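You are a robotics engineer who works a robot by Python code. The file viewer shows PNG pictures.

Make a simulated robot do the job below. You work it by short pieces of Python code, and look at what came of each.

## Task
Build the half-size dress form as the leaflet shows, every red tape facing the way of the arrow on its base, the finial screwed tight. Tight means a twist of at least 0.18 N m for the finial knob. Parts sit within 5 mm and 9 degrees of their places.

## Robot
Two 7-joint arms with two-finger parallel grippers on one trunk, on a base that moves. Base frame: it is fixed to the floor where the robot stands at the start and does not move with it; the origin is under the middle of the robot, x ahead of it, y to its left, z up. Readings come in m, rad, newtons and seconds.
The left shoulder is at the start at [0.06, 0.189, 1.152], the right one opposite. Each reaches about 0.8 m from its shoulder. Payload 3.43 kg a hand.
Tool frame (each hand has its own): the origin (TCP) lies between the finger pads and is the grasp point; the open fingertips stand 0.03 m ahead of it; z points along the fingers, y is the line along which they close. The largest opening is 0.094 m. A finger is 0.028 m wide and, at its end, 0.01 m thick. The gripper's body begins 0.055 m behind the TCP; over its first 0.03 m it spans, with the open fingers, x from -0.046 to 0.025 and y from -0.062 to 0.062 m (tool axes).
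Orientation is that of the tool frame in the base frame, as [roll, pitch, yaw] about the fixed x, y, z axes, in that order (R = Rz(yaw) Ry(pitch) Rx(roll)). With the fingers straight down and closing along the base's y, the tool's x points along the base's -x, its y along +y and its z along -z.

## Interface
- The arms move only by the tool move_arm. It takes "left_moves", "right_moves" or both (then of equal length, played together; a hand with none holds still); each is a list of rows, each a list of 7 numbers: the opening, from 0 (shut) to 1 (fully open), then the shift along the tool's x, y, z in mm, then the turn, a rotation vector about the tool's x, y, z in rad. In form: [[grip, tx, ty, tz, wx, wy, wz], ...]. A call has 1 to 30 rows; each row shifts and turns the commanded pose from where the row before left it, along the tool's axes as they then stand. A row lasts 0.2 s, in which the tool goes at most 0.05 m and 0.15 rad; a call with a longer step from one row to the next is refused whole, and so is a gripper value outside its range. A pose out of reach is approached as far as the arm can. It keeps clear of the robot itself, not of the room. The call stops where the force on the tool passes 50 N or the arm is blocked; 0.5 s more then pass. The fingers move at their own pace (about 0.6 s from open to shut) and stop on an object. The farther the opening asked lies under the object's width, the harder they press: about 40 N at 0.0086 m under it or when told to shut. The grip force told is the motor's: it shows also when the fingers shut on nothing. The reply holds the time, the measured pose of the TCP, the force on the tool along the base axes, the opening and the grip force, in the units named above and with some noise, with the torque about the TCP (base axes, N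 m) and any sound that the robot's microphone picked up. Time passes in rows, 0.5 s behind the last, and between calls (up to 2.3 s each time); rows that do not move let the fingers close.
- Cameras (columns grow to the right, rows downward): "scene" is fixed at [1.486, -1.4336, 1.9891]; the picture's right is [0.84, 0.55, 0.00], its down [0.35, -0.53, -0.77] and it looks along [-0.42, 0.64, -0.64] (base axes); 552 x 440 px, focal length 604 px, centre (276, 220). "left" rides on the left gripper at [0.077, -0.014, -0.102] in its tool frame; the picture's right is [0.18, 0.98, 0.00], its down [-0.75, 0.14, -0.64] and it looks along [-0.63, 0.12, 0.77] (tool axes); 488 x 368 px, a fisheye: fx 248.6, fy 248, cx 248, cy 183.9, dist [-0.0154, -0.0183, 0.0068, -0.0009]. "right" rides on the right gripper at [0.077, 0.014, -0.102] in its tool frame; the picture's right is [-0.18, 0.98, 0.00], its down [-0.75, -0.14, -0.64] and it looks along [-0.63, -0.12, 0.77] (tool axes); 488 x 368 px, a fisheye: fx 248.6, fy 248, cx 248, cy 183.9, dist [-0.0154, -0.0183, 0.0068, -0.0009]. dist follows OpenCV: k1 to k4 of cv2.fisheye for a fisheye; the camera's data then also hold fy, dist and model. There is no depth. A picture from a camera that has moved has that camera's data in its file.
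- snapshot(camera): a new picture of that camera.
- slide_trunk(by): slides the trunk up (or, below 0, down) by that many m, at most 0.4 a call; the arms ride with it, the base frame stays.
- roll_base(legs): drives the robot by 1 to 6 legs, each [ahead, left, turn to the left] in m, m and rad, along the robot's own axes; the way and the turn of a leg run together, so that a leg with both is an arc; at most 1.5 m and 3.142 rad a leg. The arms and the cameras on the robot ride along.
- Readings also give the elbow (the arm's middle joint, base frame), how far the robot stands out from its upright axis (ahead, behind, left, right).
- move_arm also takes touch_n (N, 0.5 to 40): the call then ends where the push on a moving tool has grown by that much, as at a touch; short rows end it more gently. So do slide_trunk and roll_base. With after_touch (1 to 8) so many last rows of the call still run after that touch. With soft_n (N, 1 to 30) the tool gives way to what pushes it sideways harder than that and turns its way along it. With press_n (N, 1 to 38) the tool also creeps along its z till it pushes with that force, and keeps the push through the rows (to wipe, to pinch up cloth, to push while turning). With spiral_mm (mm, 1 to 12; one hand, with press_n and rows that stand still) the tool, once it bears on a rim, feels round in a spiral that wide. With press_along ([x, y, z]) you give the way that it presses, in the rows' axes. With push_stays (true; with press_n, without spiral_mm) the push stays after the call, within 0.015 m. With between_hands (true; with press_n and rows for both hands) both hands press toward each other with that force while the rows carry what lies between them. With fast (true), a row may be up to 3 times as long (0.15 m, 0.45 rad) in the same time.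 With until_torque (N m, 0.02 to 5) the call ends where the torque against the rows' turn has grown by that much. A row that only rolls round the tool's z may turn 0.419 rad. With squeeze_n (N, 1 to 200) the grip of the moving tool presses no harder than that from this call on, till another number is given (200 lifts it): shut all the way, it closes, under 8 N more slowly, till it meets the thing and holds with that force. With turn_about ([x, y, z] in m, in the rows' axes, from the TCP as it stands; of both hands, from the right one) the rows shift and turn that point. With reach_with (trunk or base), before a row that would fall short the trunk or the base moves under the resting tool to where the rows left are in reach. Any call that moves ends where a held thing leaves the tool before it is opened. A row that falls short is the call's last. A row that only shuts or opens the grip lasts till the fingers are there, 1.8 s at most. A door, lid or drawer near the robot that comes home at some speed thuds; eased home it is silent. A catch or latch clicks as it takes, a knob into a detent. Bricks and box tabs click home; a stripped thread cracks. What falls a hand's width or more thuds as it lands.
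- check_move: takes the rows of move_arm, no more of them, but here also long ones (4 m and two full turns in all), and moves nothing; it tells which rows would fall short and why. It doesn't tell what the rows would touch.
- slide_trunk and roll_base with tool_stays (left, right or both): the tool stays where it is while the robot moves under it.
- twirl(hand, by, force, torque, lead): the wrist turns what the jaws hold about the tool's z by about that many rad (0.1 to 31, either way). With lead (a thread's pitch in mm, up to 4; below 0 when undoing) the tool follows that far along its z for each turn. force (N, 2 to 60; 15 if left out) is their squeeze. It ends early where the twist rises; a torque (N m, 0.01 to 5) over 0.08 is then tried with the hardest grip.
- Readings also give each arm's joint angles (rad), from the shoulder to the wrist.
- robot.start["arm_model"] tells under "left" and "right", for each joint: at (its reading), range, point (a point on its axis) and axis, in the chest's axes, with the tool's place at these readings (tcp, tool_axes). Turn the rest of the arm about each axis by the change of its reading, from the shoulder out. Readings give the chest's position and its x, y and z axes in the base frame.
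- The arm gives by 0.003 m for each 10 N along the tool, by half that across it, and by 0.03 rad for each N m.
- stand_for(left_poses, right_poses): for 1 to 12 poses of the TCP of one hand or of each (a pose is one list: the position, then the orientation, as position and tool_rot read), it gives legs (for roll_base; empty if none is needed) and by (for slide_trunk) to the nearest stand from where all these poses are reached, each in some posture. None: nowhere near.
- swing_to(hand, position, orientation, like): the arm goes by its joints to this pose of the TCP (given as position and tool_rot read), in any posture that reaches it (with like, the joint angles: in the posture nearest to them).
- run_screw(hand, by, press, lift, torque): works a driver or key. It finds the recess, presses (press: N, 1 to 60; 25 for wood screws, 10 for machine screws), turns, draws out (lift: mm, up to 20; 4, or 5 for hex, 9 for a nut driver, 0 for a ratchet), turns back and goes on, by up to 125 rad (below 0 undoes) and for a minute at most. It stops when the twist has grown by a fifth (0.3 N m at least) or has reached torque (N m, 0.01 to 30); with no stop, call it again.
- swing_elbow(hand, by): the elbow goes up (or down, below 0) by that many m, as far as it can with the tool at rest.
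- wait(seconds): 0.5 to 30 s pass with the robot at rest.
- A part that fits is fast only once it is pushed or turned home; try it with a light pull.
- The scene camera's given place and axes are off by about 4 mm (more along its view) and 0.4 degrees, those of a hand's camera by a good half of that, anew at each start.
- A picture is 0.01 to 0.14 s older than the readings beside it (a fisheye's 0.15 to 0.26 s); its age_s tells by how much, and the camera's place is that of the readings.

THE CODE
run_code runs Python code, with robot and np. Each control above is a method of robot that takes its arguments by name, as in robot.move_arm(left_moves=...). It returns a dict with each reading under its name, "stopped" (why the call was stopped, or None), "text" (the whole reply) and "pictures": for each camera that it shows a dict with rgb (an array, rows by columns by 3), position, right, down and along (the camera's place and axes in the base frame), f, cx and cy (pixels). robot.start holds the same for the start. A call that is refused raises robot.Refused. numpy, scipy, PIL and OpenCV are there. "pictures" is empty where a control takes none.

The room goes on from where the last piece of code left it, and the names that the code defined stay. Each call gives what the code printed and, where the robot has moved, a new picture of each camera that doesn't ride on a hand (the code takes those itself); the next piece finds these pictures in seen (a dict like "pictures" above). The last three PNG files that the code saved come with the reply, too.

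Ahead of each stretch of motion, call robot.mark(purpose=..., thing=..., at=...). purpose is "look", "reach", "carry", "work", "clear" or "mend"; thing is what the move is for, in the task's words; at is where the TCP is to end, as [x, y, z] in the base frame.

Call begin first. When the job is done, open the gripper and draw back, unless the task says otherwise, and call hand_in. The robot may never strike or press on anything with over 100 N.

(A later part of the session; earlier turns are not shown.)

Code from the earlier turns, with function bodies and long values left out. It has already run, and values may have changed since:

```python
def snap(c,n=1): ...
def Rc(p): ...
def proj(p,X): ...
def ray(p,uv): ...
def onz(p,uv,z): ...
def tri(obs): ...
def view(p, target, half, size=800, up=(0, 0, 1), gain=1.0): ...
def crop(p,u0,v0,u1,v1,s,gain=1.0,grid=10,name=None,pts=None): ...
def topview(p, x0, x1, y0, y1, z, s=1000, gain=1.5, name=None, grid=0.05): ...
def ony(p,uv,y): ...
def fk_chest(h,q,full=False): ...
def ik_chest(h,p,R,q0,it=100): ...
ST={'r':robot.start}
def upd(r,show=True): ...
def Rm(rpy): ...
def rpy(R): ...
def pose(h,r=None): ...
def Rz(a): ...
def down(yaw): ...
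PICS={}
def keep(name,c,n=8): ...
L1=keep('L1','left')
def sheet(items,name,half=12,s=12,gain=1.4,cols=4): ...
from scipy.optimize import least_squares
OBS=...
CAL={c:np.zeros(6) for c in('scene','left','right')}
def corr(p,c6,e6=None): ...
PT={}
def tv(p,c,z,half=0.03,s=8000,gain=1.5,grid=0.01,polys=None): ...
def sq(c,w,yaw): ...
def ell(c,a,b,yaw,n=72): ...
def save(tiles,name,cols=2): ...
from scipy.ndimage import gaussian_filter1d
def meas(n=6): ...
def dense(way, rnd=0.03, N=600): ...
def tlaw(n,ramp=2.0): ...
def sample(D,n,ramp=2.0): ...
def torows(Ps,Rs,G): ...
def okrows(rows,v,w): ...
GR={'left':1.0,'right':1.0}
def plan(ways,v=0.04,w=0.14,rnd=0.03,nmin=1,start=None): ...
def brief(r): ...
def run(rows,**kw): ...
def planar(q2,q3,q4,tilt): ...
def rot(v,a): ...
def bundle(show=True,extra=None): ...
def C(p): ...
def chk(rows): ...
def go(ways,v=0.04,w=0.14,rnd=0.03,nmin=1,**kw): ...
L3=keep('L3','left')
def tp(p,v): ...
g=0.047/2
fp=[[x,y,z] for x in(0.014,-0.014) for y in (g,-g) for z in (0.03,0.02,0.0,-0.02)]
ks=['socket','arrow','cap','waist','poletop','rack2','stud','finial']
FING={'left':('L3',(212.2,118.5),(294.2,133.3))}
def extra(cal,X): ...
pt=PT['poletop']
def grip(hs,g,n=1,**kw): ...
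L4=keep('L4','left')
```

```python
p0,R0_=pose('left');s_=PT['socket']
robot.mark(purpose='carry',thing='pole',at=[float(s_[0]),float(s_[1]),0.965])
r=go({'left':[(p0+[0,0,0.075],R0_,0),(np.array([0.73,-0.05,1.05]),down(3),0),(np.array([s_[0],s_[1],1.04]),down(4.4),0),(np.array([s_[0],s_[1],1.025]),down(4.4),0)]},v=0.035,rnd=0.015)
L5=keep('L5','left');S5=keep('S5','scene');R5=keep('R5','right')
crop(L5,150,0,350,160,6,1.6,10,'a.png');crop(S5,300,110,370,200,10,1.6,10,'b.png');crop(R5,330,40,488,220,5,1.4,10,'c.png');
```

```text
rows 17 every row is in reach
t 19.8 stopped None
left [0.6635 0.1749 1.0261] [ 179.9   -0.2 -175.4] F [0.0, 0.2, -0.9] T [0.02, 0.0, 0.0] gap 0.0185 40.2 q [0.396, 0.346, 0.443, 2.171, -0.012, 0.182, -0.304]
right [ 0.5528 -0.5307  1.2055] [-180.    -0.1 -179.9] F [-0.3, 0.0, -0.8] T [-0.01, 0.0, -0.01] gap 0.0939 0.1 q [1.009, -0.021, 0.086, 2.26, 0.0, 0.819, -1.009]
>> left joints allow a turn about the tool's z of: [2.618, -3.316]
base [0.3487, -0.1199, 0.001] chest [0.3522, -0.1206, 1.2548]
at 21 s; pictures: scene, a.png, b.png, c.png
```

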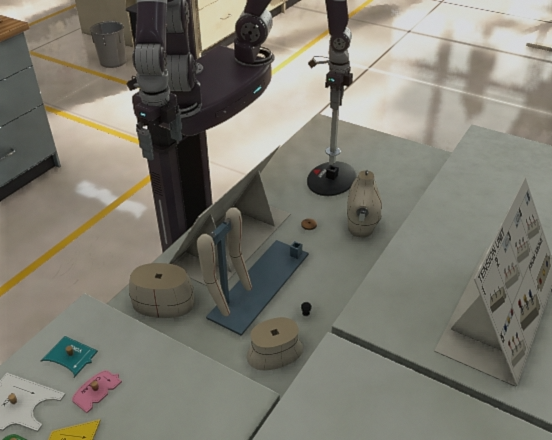

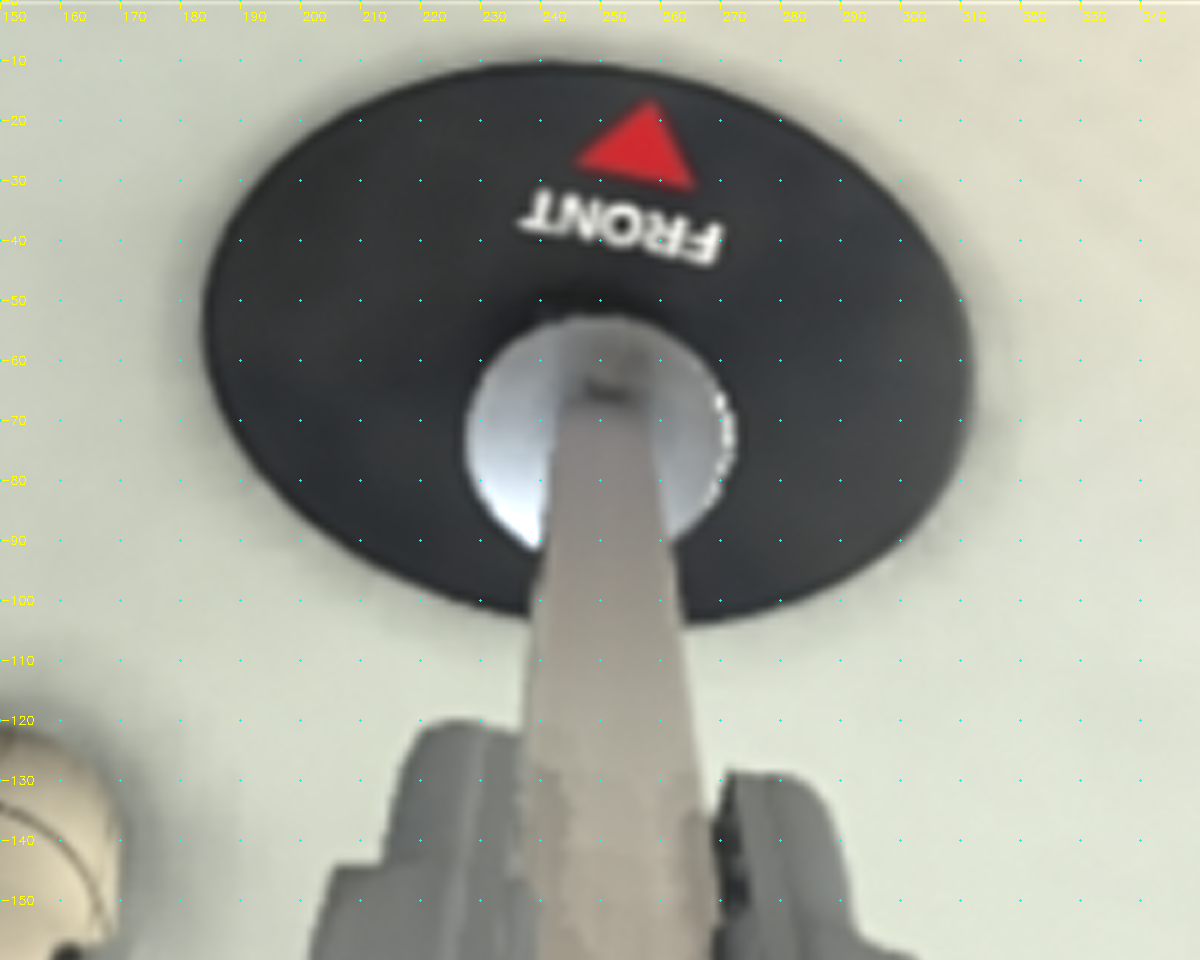

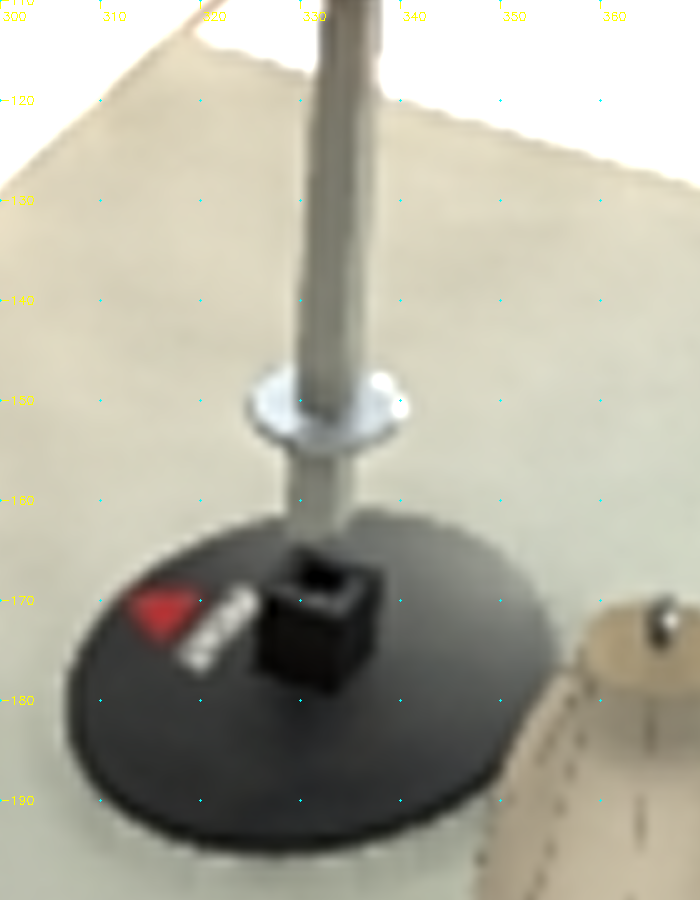

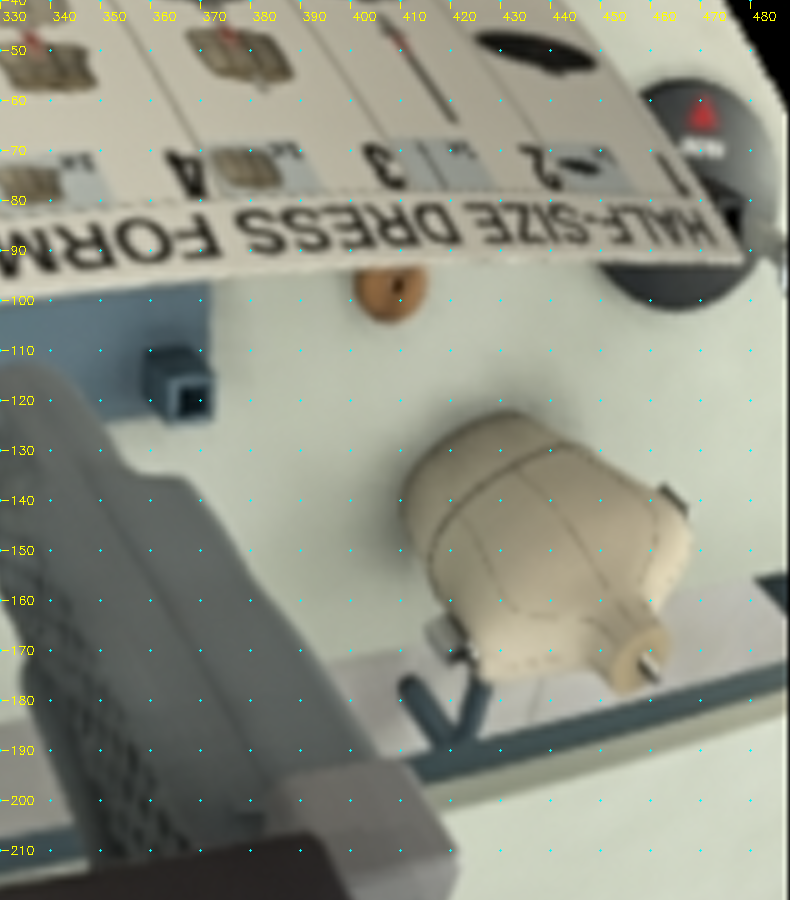

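```python
from scipy.ndimage import map_coordinates
def edges(p,c,z,a,b,yaw,w=0.004,sign=0,angs=None,ch=None):
    im=p['f32'].mean(2) if ch is None else p['f32']@np.array(ch);cp=C(p);out=[]
    for t in (np.radians(angs) if angs is not None else np.linspace(0,2*np.pi,72,endpoint=False)):
        e=Rz(yaw)@np.array([a*np.cos(t),b*np.sin(t),0]);n=Rz(yaw)@np.array([np.cos(t)/a,np.sin(t)/b,0]);n/=np.linalg.norm(n)
        ss=np.linspace(-w,w,81);X=np.r_[c[:2],z]+e+ss[:,None]*n;uv=proj(cp,X)
        v=map_coordinates(im,[uv[:,1],uv[:,0]],order=3);g=np.gradient(gaussian_filter1d(v,2));g=np.abs(g) if sign==0 else g*sign
        i=g.argmax()
        if 2<i<78: out.append(X[i])
    return np.array(out)
def fitell(E,c,a,b,yaw,circ=False):
    def f(x):
        q=(E[:,:2]-x[:2])@Rz(x[4])[:2,:2];bb=x[2] if circ else x[3]
        return np.r_[(np.hypot(q[:,0]/x[2],q[:,1]/bb)-1)*np.sqrt(x[2]*bb)*1000,(x[4]-yaw)*1e-4,(x[3]-b)*1e-3]
    s=least_squares(f,[c[0],c[1],a,b,yaw],loss='cauchy',f_scale=0.3,x_scale=[.001,.001,.001,.001,1]);return s.x,np.median(np.abs(s.fun)),len(E)
angs=[a for a in range(0,360,5) if not(a<25 or a>335)]
for z in (0.710,0.716):
    print('base',z,fitell(edges(L5,s_,z,.084,.109,4.4,0.005,1,angs),s_,.084,.109,4.4))
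    print('base L1',z,fitell(edges(L1,s_,z,.084,.109,4.4,0.005,1),s_,.084,.109,4.4))
angs=[a for a in range(0,360,5) if not(a<45 or a>315)]
for z in (0.817,0.822): print('collar',z,fitell(edges(L5,s_,z,.026,.026,0,0.005,-1,angs),s_,.026,.026,0,True))
print('collar before',fitell(edges(L3,pt,0.762,.026,.026,0,0.004,0,angs),pt,.026,.026,0,True))
print('arrow',onz(C(L5),(256.7,25.0),PT['arrow'][2]),PT['arrow'])
print(proj(C(S5),[[s_[0],s_[1],z] for z in (0.752,0.775,0.82)]))
```

```text
base 0.71 (array([0.6651, 0.1751, 0.0845, 0.1101, 3.557 ]), np.float64(0.10512046667795423), 63)
base L1 0.71 (array([0.6643, 0.1754, 0.0845, 0.1112, 3.7465]), np.float64(0.12538704677407886), 72)
code23:15: RuntimeWarning: invalid value encountered in sqrt
  return np.r_[(np.hypot(q[:,0]/x[2],q[:,1]/bb)-1)*np.sqrt(x[2]*bb)*1000,(x[4]-yaw)*1e-4,(x[3]-b)*1e-3]
base 0.716 (array([0.664 , 0.1748, 0.0833, 0.1086, 3.5658]), np.float64(0.0957280536340158), 63)
base L1 0.716 (array([0.6645, 0.1724, 0.0834, 0.1099, 3.7846]), np.float64(0.17737489381809524), 72)
collar 0.817 (array([ 0.6641,  0.1764,  0.0281,  0.026 , -0.0712]), np.float64(0.1668970432921035), 55)
collar 0.822 (array([0.6629, 0.176 , 0.0276, 0.026 , 0.0407]), np.float64(0.17366791108516158), 55)
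collar before (array([ 0.775 , -0.2491,  0.0266,  0.026 , -1.6086]), np.float64(0.4742055860131412), 55)
arrow [0.6038 0.1717 0.717 ] [0.6037 0.1715 0.717 ]
[[332.0213 167.8347]
 [332.3973 162.5124]
 [333.1478 151.8879]]
at 21 s; pictures: none, as the robot has not moved
```

```python
p0,R0_=pose('left');R1_=Rz(-0.6)@R0_
q=p0+[0.001,-0.001,0]
r=go({'left':[(q+[0,0,-0.008],R1_,0),(np.r_[q[:2],0.956],R1_,0)]},v=0.006,rnd=0.003,touch_n=4)
S6=keep('S6','scene');crop(S6,300,110,370,200,10,1.6,10,'b.png');
```

```text
rows 14 every row is in reach
t 26.7 stopped stopped in row 12 (left hand): the force on the tool changed by as much as was asked; the commanded pose now lies on the row's line, as far along as the tool got
left [0.6658 0.1745 0.9711] [ 179.9    0.  -176.1] F [-0.1, 0.9, 2.2] T [0.23, -0.1, -0.01] gap 0.0182 40.5 q [0.389, 0.501, 0.536, 2.072, -0.049, 0.031, -0.272]
right [ 0.5531 -0.5305  1.2056] [-180.    -0.1 -179.9] F [-0.3, 0.0, 0.2] T [-0.04, 0.01, -0.02] gap 0.0939 0.1 q [1.009, -0.021, 0.086, 2.26, 0.0, 0.819, -1.009]
>> left joints allow a turn about the tool's z of: [5.411, -6.109]
>> stopped in row 12 (left hand): the force on the tool changed by as much as was asked; the commanded pose now lies on the row's line, as far along as the tool got
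base [0.3487, -0.1199, 0.001] chest [0.3524, -0.1205, 1.2548]
at 27 s; pictures: scene, b.png
```

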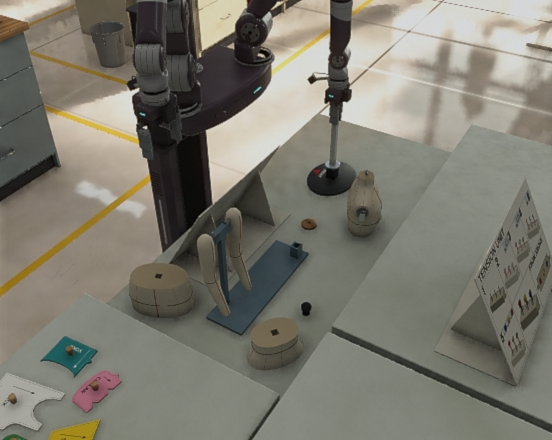

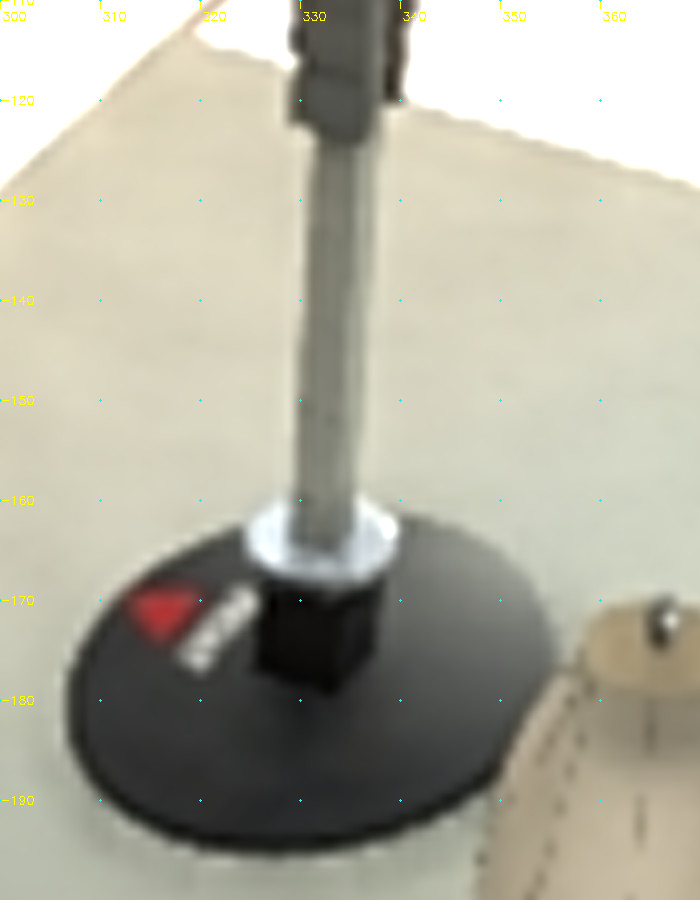

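```python
robot.mark(purpose='work',thing='pole',at=[0.665,0.175,0.965])
r=run({'left_moves':[[0,0,0.7,0,0,0,0]]+[[0,0,0,0,0,0,0]]*5},press_n=15)
S6=keep('S6','scene');crop(S6,300,110,370,200,10,1.6,10,'b.png');
```

```text
t 28.7 stopped None
left [0.6655 0.1747 0.971 ] [ 179.8    0.  -176.1] F [-1.3, 4.3, 15.8] T [0.92, 0.51, 0.04] gap 0.0178 39.9 q [0.393, 0.504, 0.536, 2.066, -0.056, 0.033, -0.267]
right [ 0.5509 -0.5309  1.204 ] [ 180.     0.  -179.9] F [-0.2, 0.0, -0.2] T [-0.02, 0.0, -0.01] gap 0.0939 0.0 q [1.009, -0.021, 0.086, 2.26, 0.0, 0.817, -1.009]
>> left joints allow a turn about the tool's z of: [5.411, -6.109]
base [0.3487, -0.1199, 0.001] chest [0.3503, -0.1199, 1.255]
at 29 s; pictures: scene, b.png
```

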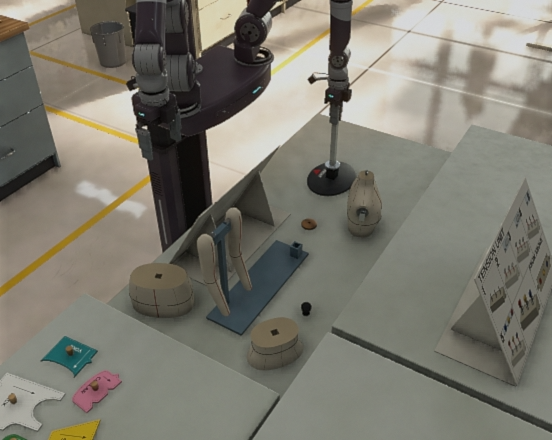

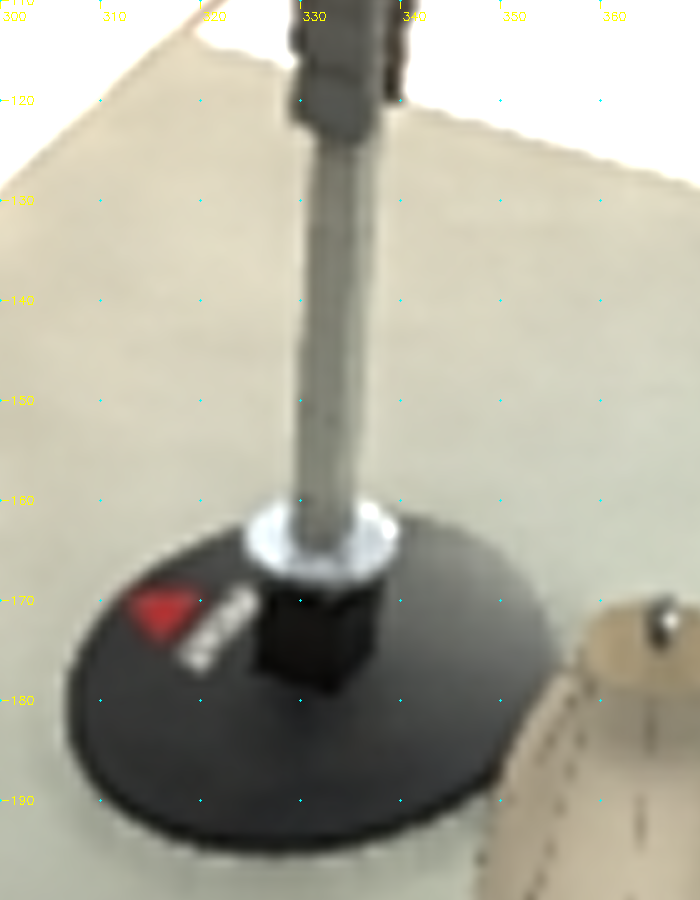

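```python
robot.mark(purpose='clear',thing='pole',at=[0.665,0.175,1.08])
rows={'left_moves':[[0.6,0,0,0,0,0,0]]+[[0.6,0,0,z,0,0,0] for z in(-12,-30,-40,-25,-8)]}
chk(rows);r=run(rows)
L6=keep('L6','left');S7=keep('S7','scene')
crop(L6,150,0,350,160,6,1.6,10,'a.png');crop(S7,300,85,370,200,9,1.6,10,'b.png');
```

```text
rows 6 every row is in reach
t 35.2 stopped None
left [0.6652 0.1737 1.0816] [ 179.8    0.  -176. ] F [-0.1, 0.2, -1.2] T [0.01, -0.05, 0.01] gap 0.0178 0.1 q [0.389, 0.199, 0.37, 2.21, -0.009, 0.363, -0.312]
right [ 0.5521 -0.5294  1.2054] [-180.    -0.1 -179.9] F [0.0, -1.0, 0.2] T [-0.06, -0.02, -0.04] gap 0.0939 0.1 q [1.009, -0.021, 0.086, 2.26, 0.0, 0.819, -1.009]
>> left joints allow a turn about the tool's z of: [2.618, -3.316]
base [0.3487, -0.1199, 0.001] chest [0.3524, -0.1196, 1.2558]
at 36 s; pictures: scene, a.png, b.png
```

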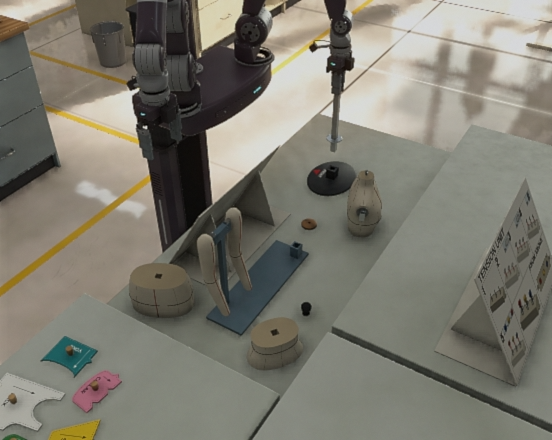

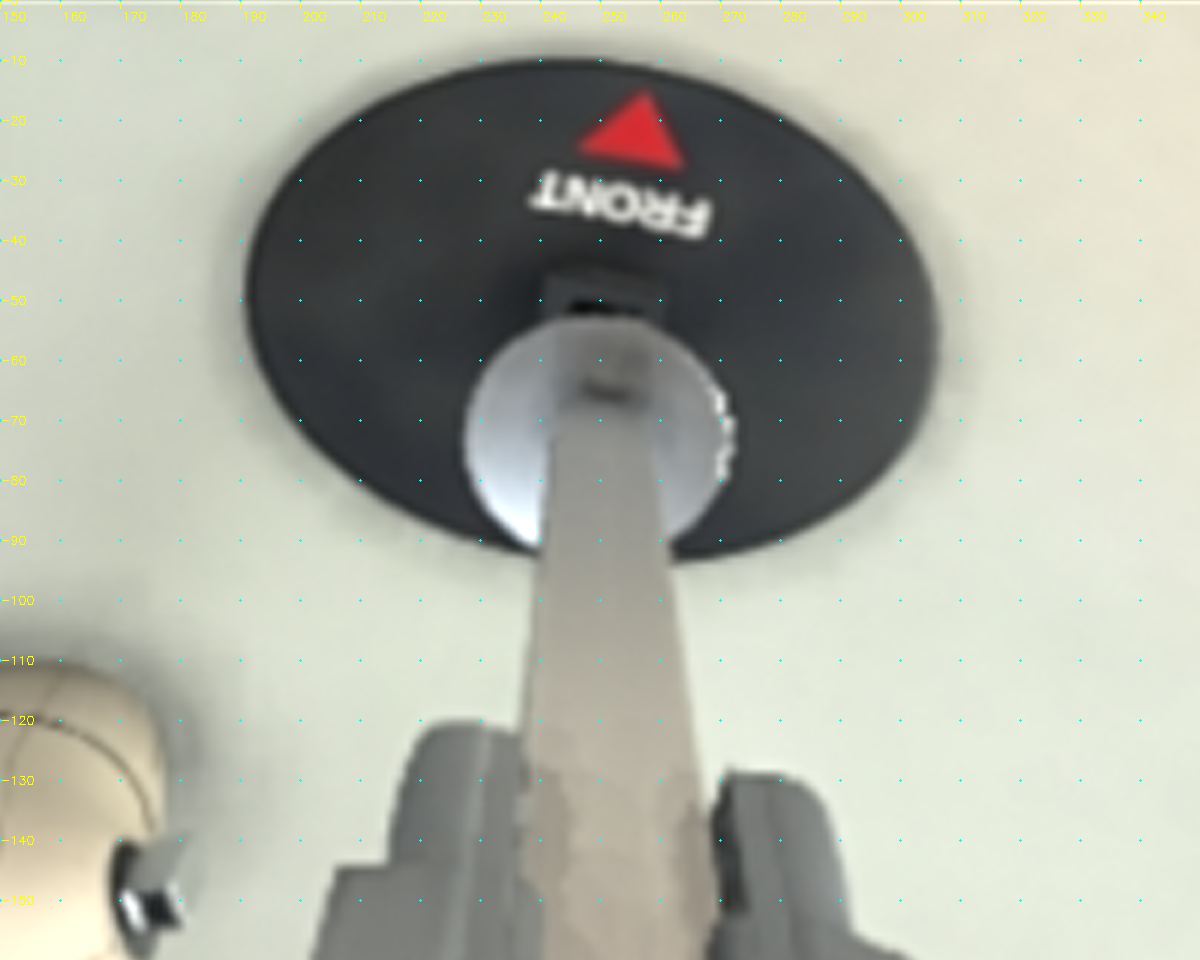

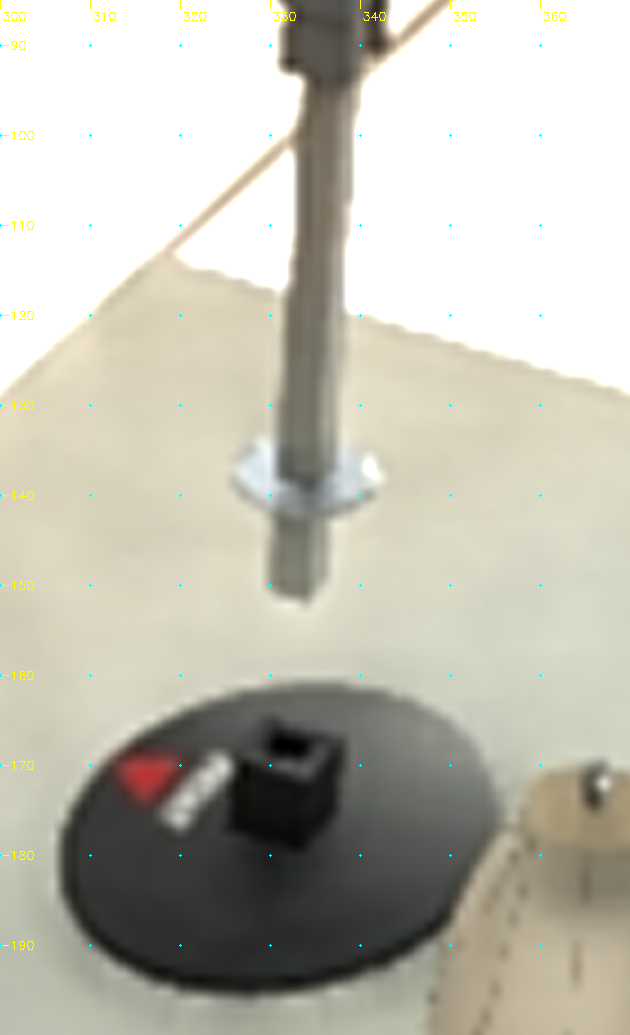

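```python
print(ST['r']['text'])
robot.mark(purpose='mend',thing='pole',at=[0.665,0.175,0.971])
GR['left']=0
p0,R0_=pose('left')
r=go({'left':[(np.array([0.6650,0.1750,1.03]),R0_,0)]},v=0.025)
L7=keep('L7','left')
angs=[a for a in range(0,360,5) if not(a<25 or a>335)]
print('base',fitell(edges(L7,s_,0.713,.084,.109,4.4,0.005,1,angs),s_,.084,.109,4.4))
angs=[a for a in range(0,360,5) if not(a<45 or a>315)]
print('collar',fitell(edges(L7,s_,0.823,.027,.027,0,0.004,-1,angs),s_,.027,.027,0,True))
```

```text
time: 35.2
left_position: [0.6652, 0.1737, 1.0816]
left_tool_rot: [3.138, 0.0, -3.071]
left_ft_force: [-0.1, 0.2, -1.2]
left_ft_torque: [0.01, -0.05, 0.01]
left_finger_gap: 0.0178
left_finger_force: 0.1
left_joint angles: [0.389, 0.199, 0.37, 2.21, -0.009, 0.363, -0.312]
left_elbow: [0.5461, 0.1243, 1.526]
right_position: [0.5521, -0.5294, 1.2054]
right_tool_rot: [-3.141, -0.002, -3.14]
right_ft_force: [0.0, -1.0, 0.2]
right_ft_torque: [-0.06, -0.02, -0.04]
right_finger_gap: 0.0939
right_finger_force: 0.1
right_joint angles: [1.009, -0.021, 0.086, 2.26, 0.0, 0.819, -1.009]
right_elbow: [0.4312, -0.3413, 1.5693]
left joints allow a turn about the tool's z of: [2.618, -3.316]
trunk travel left (down, up): [-0.828, 0.162]
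robot x, y, heading: [0.3487, -0.1199, 0.001]
stands out: [0.366, 0.236, 0.343, 0.473]
chest position: [0.3524, -0.1196, 1.2558]
chest axes: [[1.0, 0.0014, -0.0007], [-0.0014, 1.0, 0.0001], [0.0007, -0.0001, 1.0]]
rows 4 every row is in reach
t 37.5 stopped None
left [0.6648 0.1763 1.0283] [ 179.9   -0.1 -176.4] F [0.1, 0.7, -0.4] T [0.0, 0.01, 0.0] gap 0.0178 39.9 q [0.396, 0.33, 0.461, 2.155, -0.016, 0.194, -0.321]
right [ 0.5522 -0.5294  1.2054] [-180.    -0.1 -179.9] F [-0.5, 0.5, 0.1] T [0.0, 0.01, 0.01] gap 0.0939 0.0 q [1.009, -0.021, 0.086, 2.26, 0.0, 0.819, -1.009]
>> left joints allow a turn about the tool's z of: [2.618, -3.316]
base [0.3487, -0.1199, 0.001] chest [0.3524, -0.1196, 1.2558]
base (array([0.6645, 0.1758, 0.0835, 0.1088, 3.5392]), np.float64(0.11070209400938577), 63)
collar (array([ 0.665 ,  0.177 ,  0.0275,  0.027 , -0.4063]), np.float64(0.1609178669939898), 55)
at 38 s; pictures: scene
```

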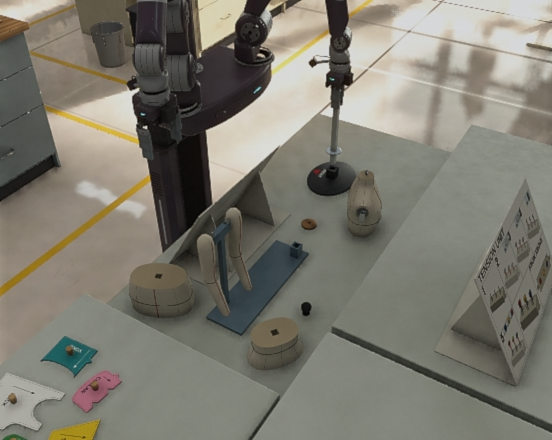

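```python
p0,R0_=pose('left');q=p0+[-0.0003,-0.0008,0]
r=go({'left':[(q+[0,0,-0.008],R0_,0),(np.r_[q[:2],0.967],R0_,0)]},v=0.006,rnd=0.003,touch_n=3)
if r['left_position'][2]<0.974:
    robot.mark(purpose='clear',thing='pole',at=[0.665,0.175,0.971])
    r=grip('left',0.6)
L8=keep('L8','left');crop(L8,150,0,350,260,4,1.3,20,'a.png');
```

```text
rows 13 every row is in reach
t 40.9 stopped stopped in row 13 (left hand): the force on the tool changed by as much as was asked; the commanded pose now lies on the row's line, as far along as the tool got
left [0.6641 0.1745 0.9702] [ 179.9    0.5 -176.5] F [0.1, 0.8, -0.3] T [0.09, -0.05, -0.01] gap 0.0178 40.6 q [0.394, 0.49, 0.55, 2.072, -0.049, 0.021, -0.286]
right [ 0.5524 -0.5293  1.2053] [-180.    -0.1 -179.9] F [-0.1, -0.7, 0.3] T [0.01, 0.01, 0.01] gap 0.0939 0.1 q [1.009, -0.021, 0.086, 2.26, 0.0, 0.819, -1.009]
>> left joints allow a turn about the tool's z of: [5.411, -6.109]
>> stopped in row 13 (left hand): the force on the tool changed by as much as was asked; the commanded pose now lies on the row's line, as far along as the tool got
base [0.3487, -0.1199, 0.001] chest [0.3526, -0.1195, 1.2558]
t 46.0 stopped None
left [0.6654 0.1761 0.9701] [ 179.9    0.2 -176.5] F [0.9, 0.0, -0.3] T [-0.08, -0.27, -0.04] gap 0.0178 0.0 q [0.396, 0.497, 0.541, 2.072, -0.014, 0.026, -0.321]
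right [ 0.5524 -0.5294  1.2053] [-180.    -0.1 -179.9] F [-0.4, 0.0, 0.4] T [0.02, -0.01, -0.01] gap 0.0939 0.2 q [1.009, -0.021, 0.086, 2.26, 0.0, 0.819, -1.009]
>> left joints allow a turn about the tool's z of: [5.411, -6.109]
base [0.3487, -0.1199, 0.001] chest [0.3527, -0.1196, 1.2558]
at 47 s; pictures: scene, a.png
```

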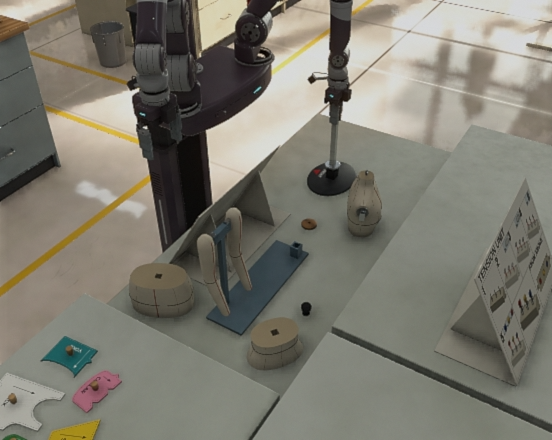

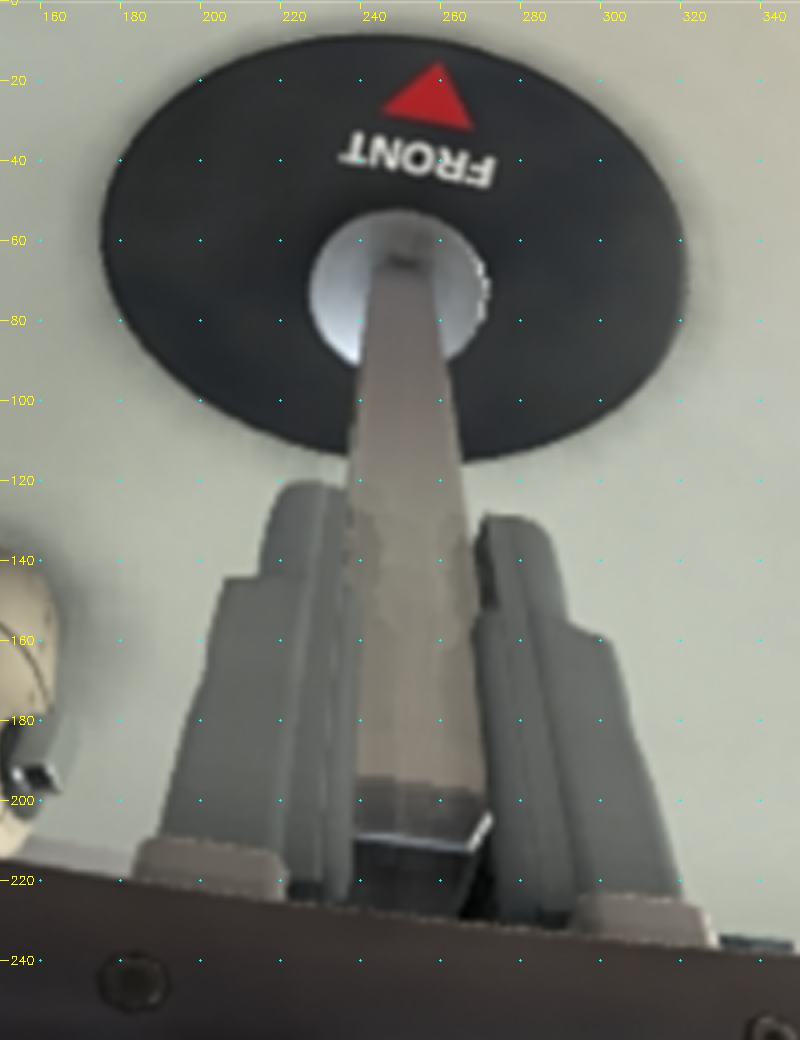

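```python
robot.mark(purpose='mend',thing='pole',at=[0.665,0.175,0.971])
r=grip('left',1.0,3)
print(r['text'])
L8=keep('L8','left');crop(L8,170,100,340,250,7,1.6,10,'a.png');
```

```text
t 54.5 stopped None
left [0.665  0.176  0.9701] [ 179.7    0.3 -176.3] F [2.3, -0.2, 0.4] T [-0.14, -0.51, -0.04] gap 0.0183 0.0 q [0.396, 0.517, 0.511, 2.093, -0.028, 0.016, -0.305]
right [ 0.5523 -0.5299  1.2052] [ 180.    -0.1 -179.9] F [0.7, -0.3, 0.2] T [0.0, -0.03, 0.0] gap 0.0939 0.1 q [1.009, -0.021, 0.086, 2.26, 0.0, 0.819, -1.009]
>> left joints allow a turn about the tool's z of: [5.411, -6.109]
base [0.3487, -0.1199, 0.001] chest [0.3526, -0.1201, 1.2558]
time: 54.5
left_position: [0.665, 0.176, 0.9701]
left_tool_rot: [3.137, 0.005, -3.077]
left_ft_force: [2.3, -0.2, 0.4]
left_mean force: [1.34, -0.25, -0.49]
left_ft_torque: [-0.14, -0.51, -0.04]
left_finger_gap: 0.0183
left_finger_force: 0.0
left_joint angles: [0.396, 0.517, 0.511, 2.093, -0.028, 0.016, -0.305]
left_elbow: [0.6238, 0.159, 1.4448]
right_position: [0.5523, -0.5299, 1.2052]
right_tool_rot: [3.141, -0.002, -3.14]
right_ft_force: [0.7, -0.3, 0.2]
right_mean force: [0.03, -0.02, -0.04]
right_ft_torque: [0.0, -0.03, 0.0]
right_finger_gap: 0.0939
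right_finger_force: 0.1
right_joint angles: [1.009, -0.021, 0.086, 2.26, 0.0, 0.819, -1.009]
right_elbow: [0.4312, -0.3413, 1.5693]
left joints allow a turn about the tool's z of: [5.411, -6.109]
trunk travel left (down, up): [-0.828, 0.162]
robot x, y, heading: [0.3487, -0.1199, 0.001]
stands out: [0.37, 0.236, 0.347, 0.473]
chest position: [0.3526, -0.1201, 1.2558]
chest axes: [[1.0, 0.0013, -0.0008], [-0.0013, 1.0, 0.0004], [0.0008, -0.0004, 1.0]]
at 55 s; pictures: scene, a.png
```

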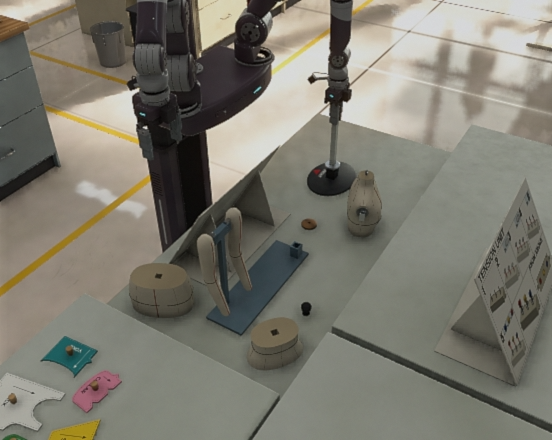

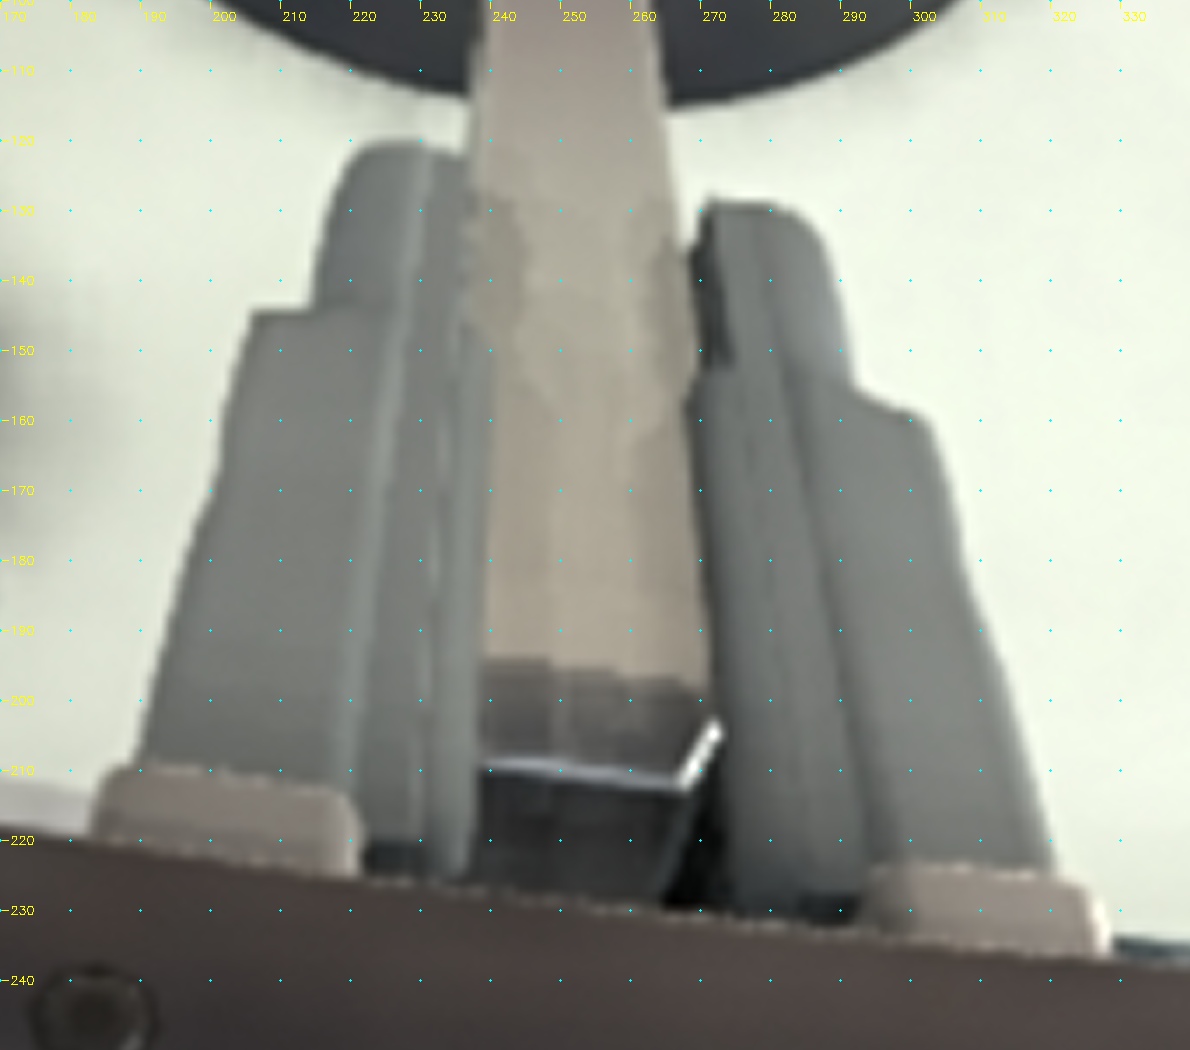

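```python
for i in range(3):
    r=upd(robot.wait(seconds=4),False);print(r['time'],r['left_finger_gap'],r['left_finger_force'],r['left_mean force'],r['left_ft_torque'],r['left_position'])
    if r['left_finger_gap']>0.03: break
```

```text
61.0 0.0183 0.1 [1.13, -0.19, -0.35] [0.07, -0.21, -0.03] [0.6655, 0.1765, 0.9701]
65.1 0.0182 0.0 [1.14, 0.07, -0.55] [-0.1, -0.17, -0.01] [0.6653, 0.1764, 0.9701]
69.1 0.0182 0.1 [1.31, -0.28, -0.44] [-0.02, -0.21, -0.01] [0.6655, 0.1759, 0.9715]
at 69 s; pictures: scene
```

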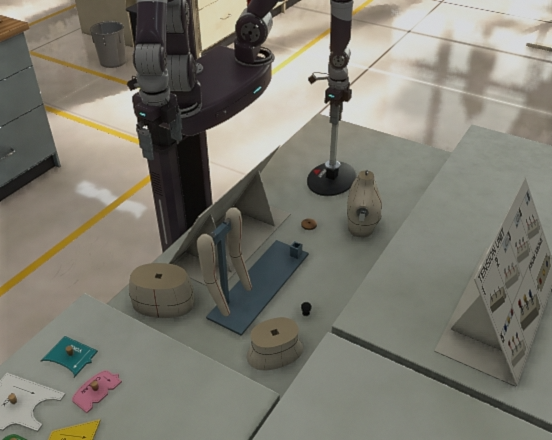

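```python
rows={'left_moves':[[1,0,0,2.5,0,0,0],[1,0,0,2.5,0,0,0],[1,0,0,0,0,0,0.03],[1,0,0,0,0,0,0.03]]}
r=run(rows)
L8=keep('L8','left');crop(L8,150,0,350,260,4,1.3,20,'a.png');
```

```text
t 74.5 stopped None
left [0.6654 0.1759 0.9714] [ 180.     0.1 -179.3] F [2.1, 0.0, 12.8] T [0.03, -0.26, -0.02] gap 0.0182 0.2 q [0.398, 0.529, 0.494, 2.093, 0.024, 0.023, -0.412]
right [ 0.5517 -0.5307  1.2038] [ 180.     0.  -179.9] F [0.8, -0.1, 0.1] T [-0.02, -0.01, 0.02] gap 0.0939 0.1 q [1.009, -0.012, 0.068, 2.269, 0.0, 0.817, -1.009]
>> left joints allow a turn about the tool's z of: [5.411, -6.109]
base [0.3487, -0.1199, 0.001] chest [0.3513, -0.1205, 1.2561]
at 75 s; pictures: scene, a.png
```

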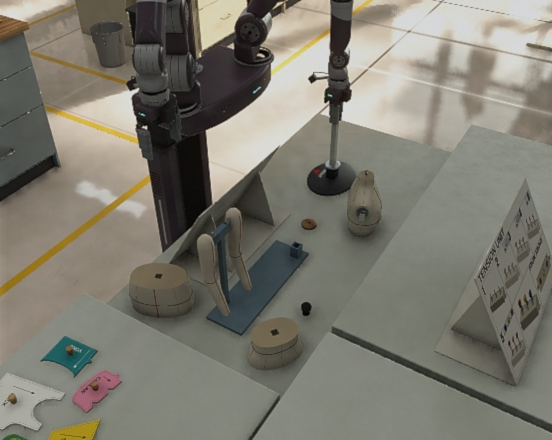

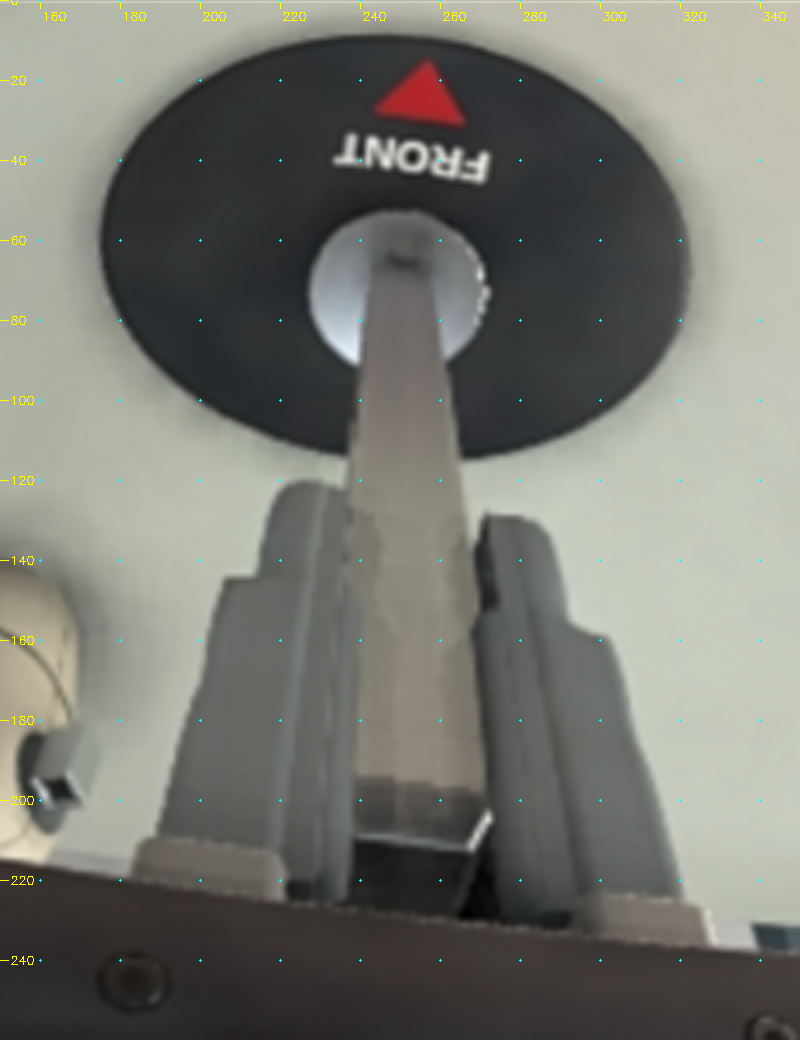

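```python
rows={'left_moves':[[1,0,0,2.5,0,0,0],[1,0,0,2,0,0,0.015]]+[[1,0,0,0,0,0,0.015]]*5}
r=run(rows,until_torque=0.8)
L8=keep('L8','left');crop(L8,150,0,350,260,4,1.3,20,'a.png');
```

```text
t 78.7 stopped stopped in row 4 (left hand): the torque grew by the amount asked; the commanded pose is now the measured one
left [0.6656 0.1762 0.971 ] [-179.9    0.1 -179.8] F [-0.8, -0.8, -0.1] T [-0.18, 0.15, 0.18] gap 0.0184 0.0 q [0.4, 0.508, 0.522, 2.075, 0.066, 0.037, -0.463]
right [ 0.5529 -0.5302  1.2046] [-180.    -0.1 -179.9] F [-0.3, -1.1, 0.1] T [-0.01, -0.03, 0.01] gap 0.0939 0.0 q [1.009, -0.012, 0.066, 2.267, 0.0, 0.82, -1.007]
>> left joints allow a turn about the tool's z of: [5.411, -6.283]
>> stopped in row 4 (left hand): the torque grew by the amount asked; the commanded pose is now the measured one
base [0.3487, -0.1199, 0.001] chest [0.3517, -0.1186, 1.2552]
at 79 s; pictures: scene, a.png
```

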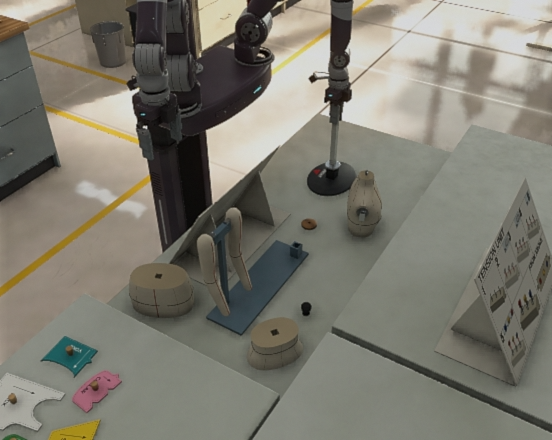

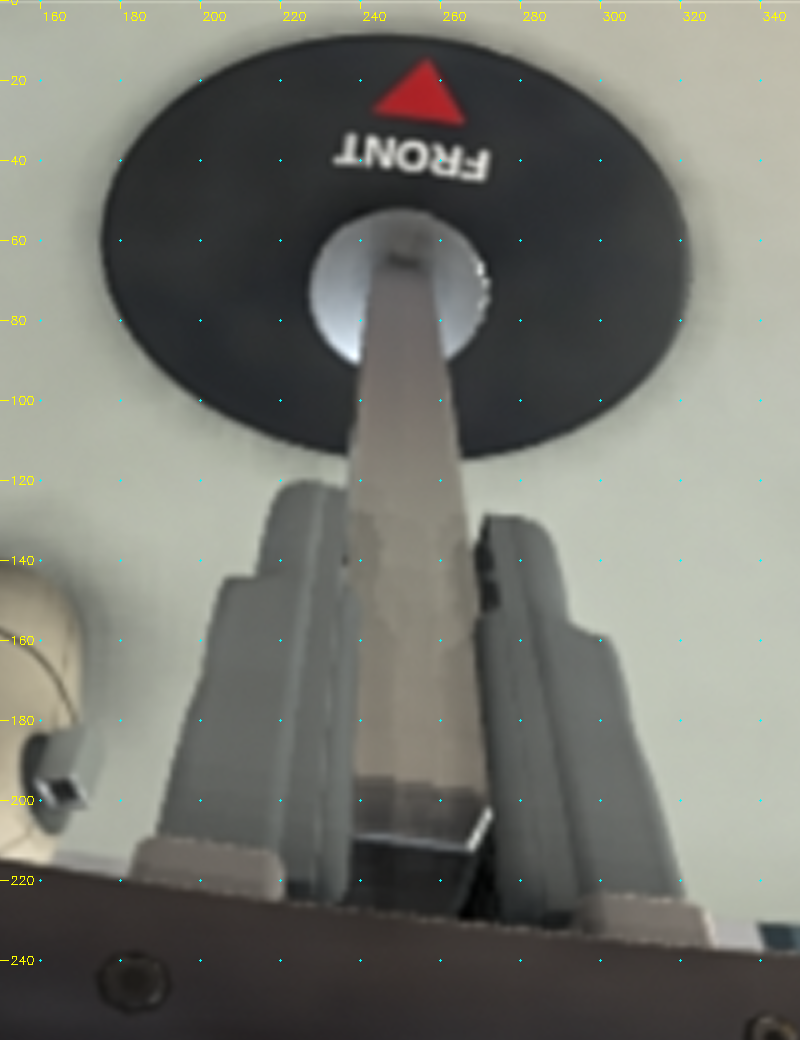

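```python
rows={'left_moves':[[1,0,0,4,0,0,-0.03],[1,0,0,3,0,0,-0.03],[1,0,0,0,0,0.02,0],[1,0,0,0,0,0.02,0],[1,0,0,0,0,0.02,0]]}
r=run(rows)
L8=keep('L8','left');crop(L8,150,0,350,260,4,1.3,20,'a.png');
```

```text
t 82.9 stopped None
left [0.6638 0.1842 0.9732] [-179.3   -1.9 -175.1] F [-0.3, 16.5, 35.4] T [-2.11, -0.54, 0.09] gap 0.0923 0.1 q [0.41, 0.522, 0.504, 2.047, -0.019, 0.099, -0.311]
right [ 0.5505 -0.5258  1.2066] [-179.9    0.1 -179.9] F [-0.4, -0.4, -0.2] T [-0.01, 0.0, 0.02] gap 0.0939 0.0 q [1.009, -0.003, 0.056, 2.278, 0.0, 0.813, -1.009]
>> left joints allow a turn about the tool's z of: [4.014, -3.142]
base [0.3487, -0.1195, 0.001] chest [0.3481, -0.116, 1.2555]
at 84 s; pictures: scene, a.png
```

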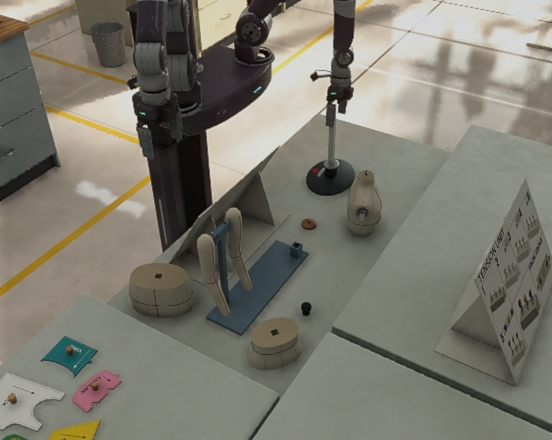

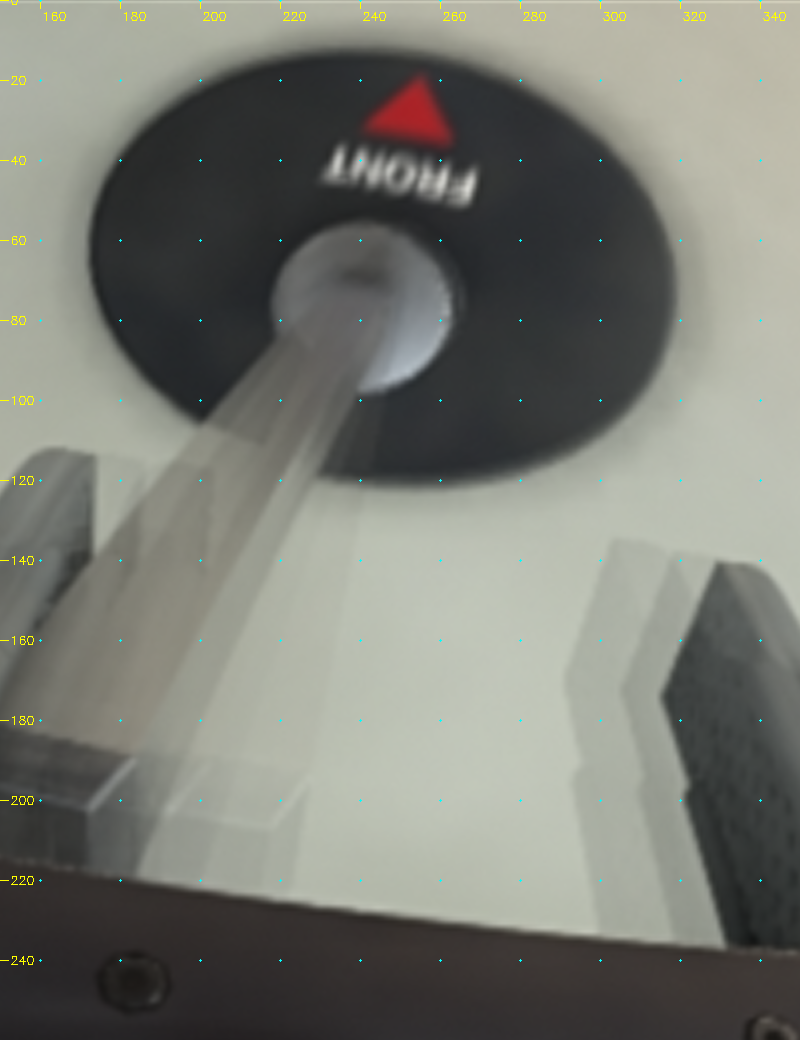

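```python
L9=keep('L9','left');S9=keep('S9','scene');R9=keep('R9','right')
crop(L9,90,0,370,260,4,1.3,20,'a.png');crop(S9,295,75,375,205,8,1.6,10,'b.png');crop(R9,420,40,488,150,8,1.4,10,'c.png');
print(L9['position'],L8['position'])
```

```text
[0.589  0.1669 1.0784] [0.589  0.1669 1.0784]
at 84 s; pictures: a.png, b.png, c.png
```

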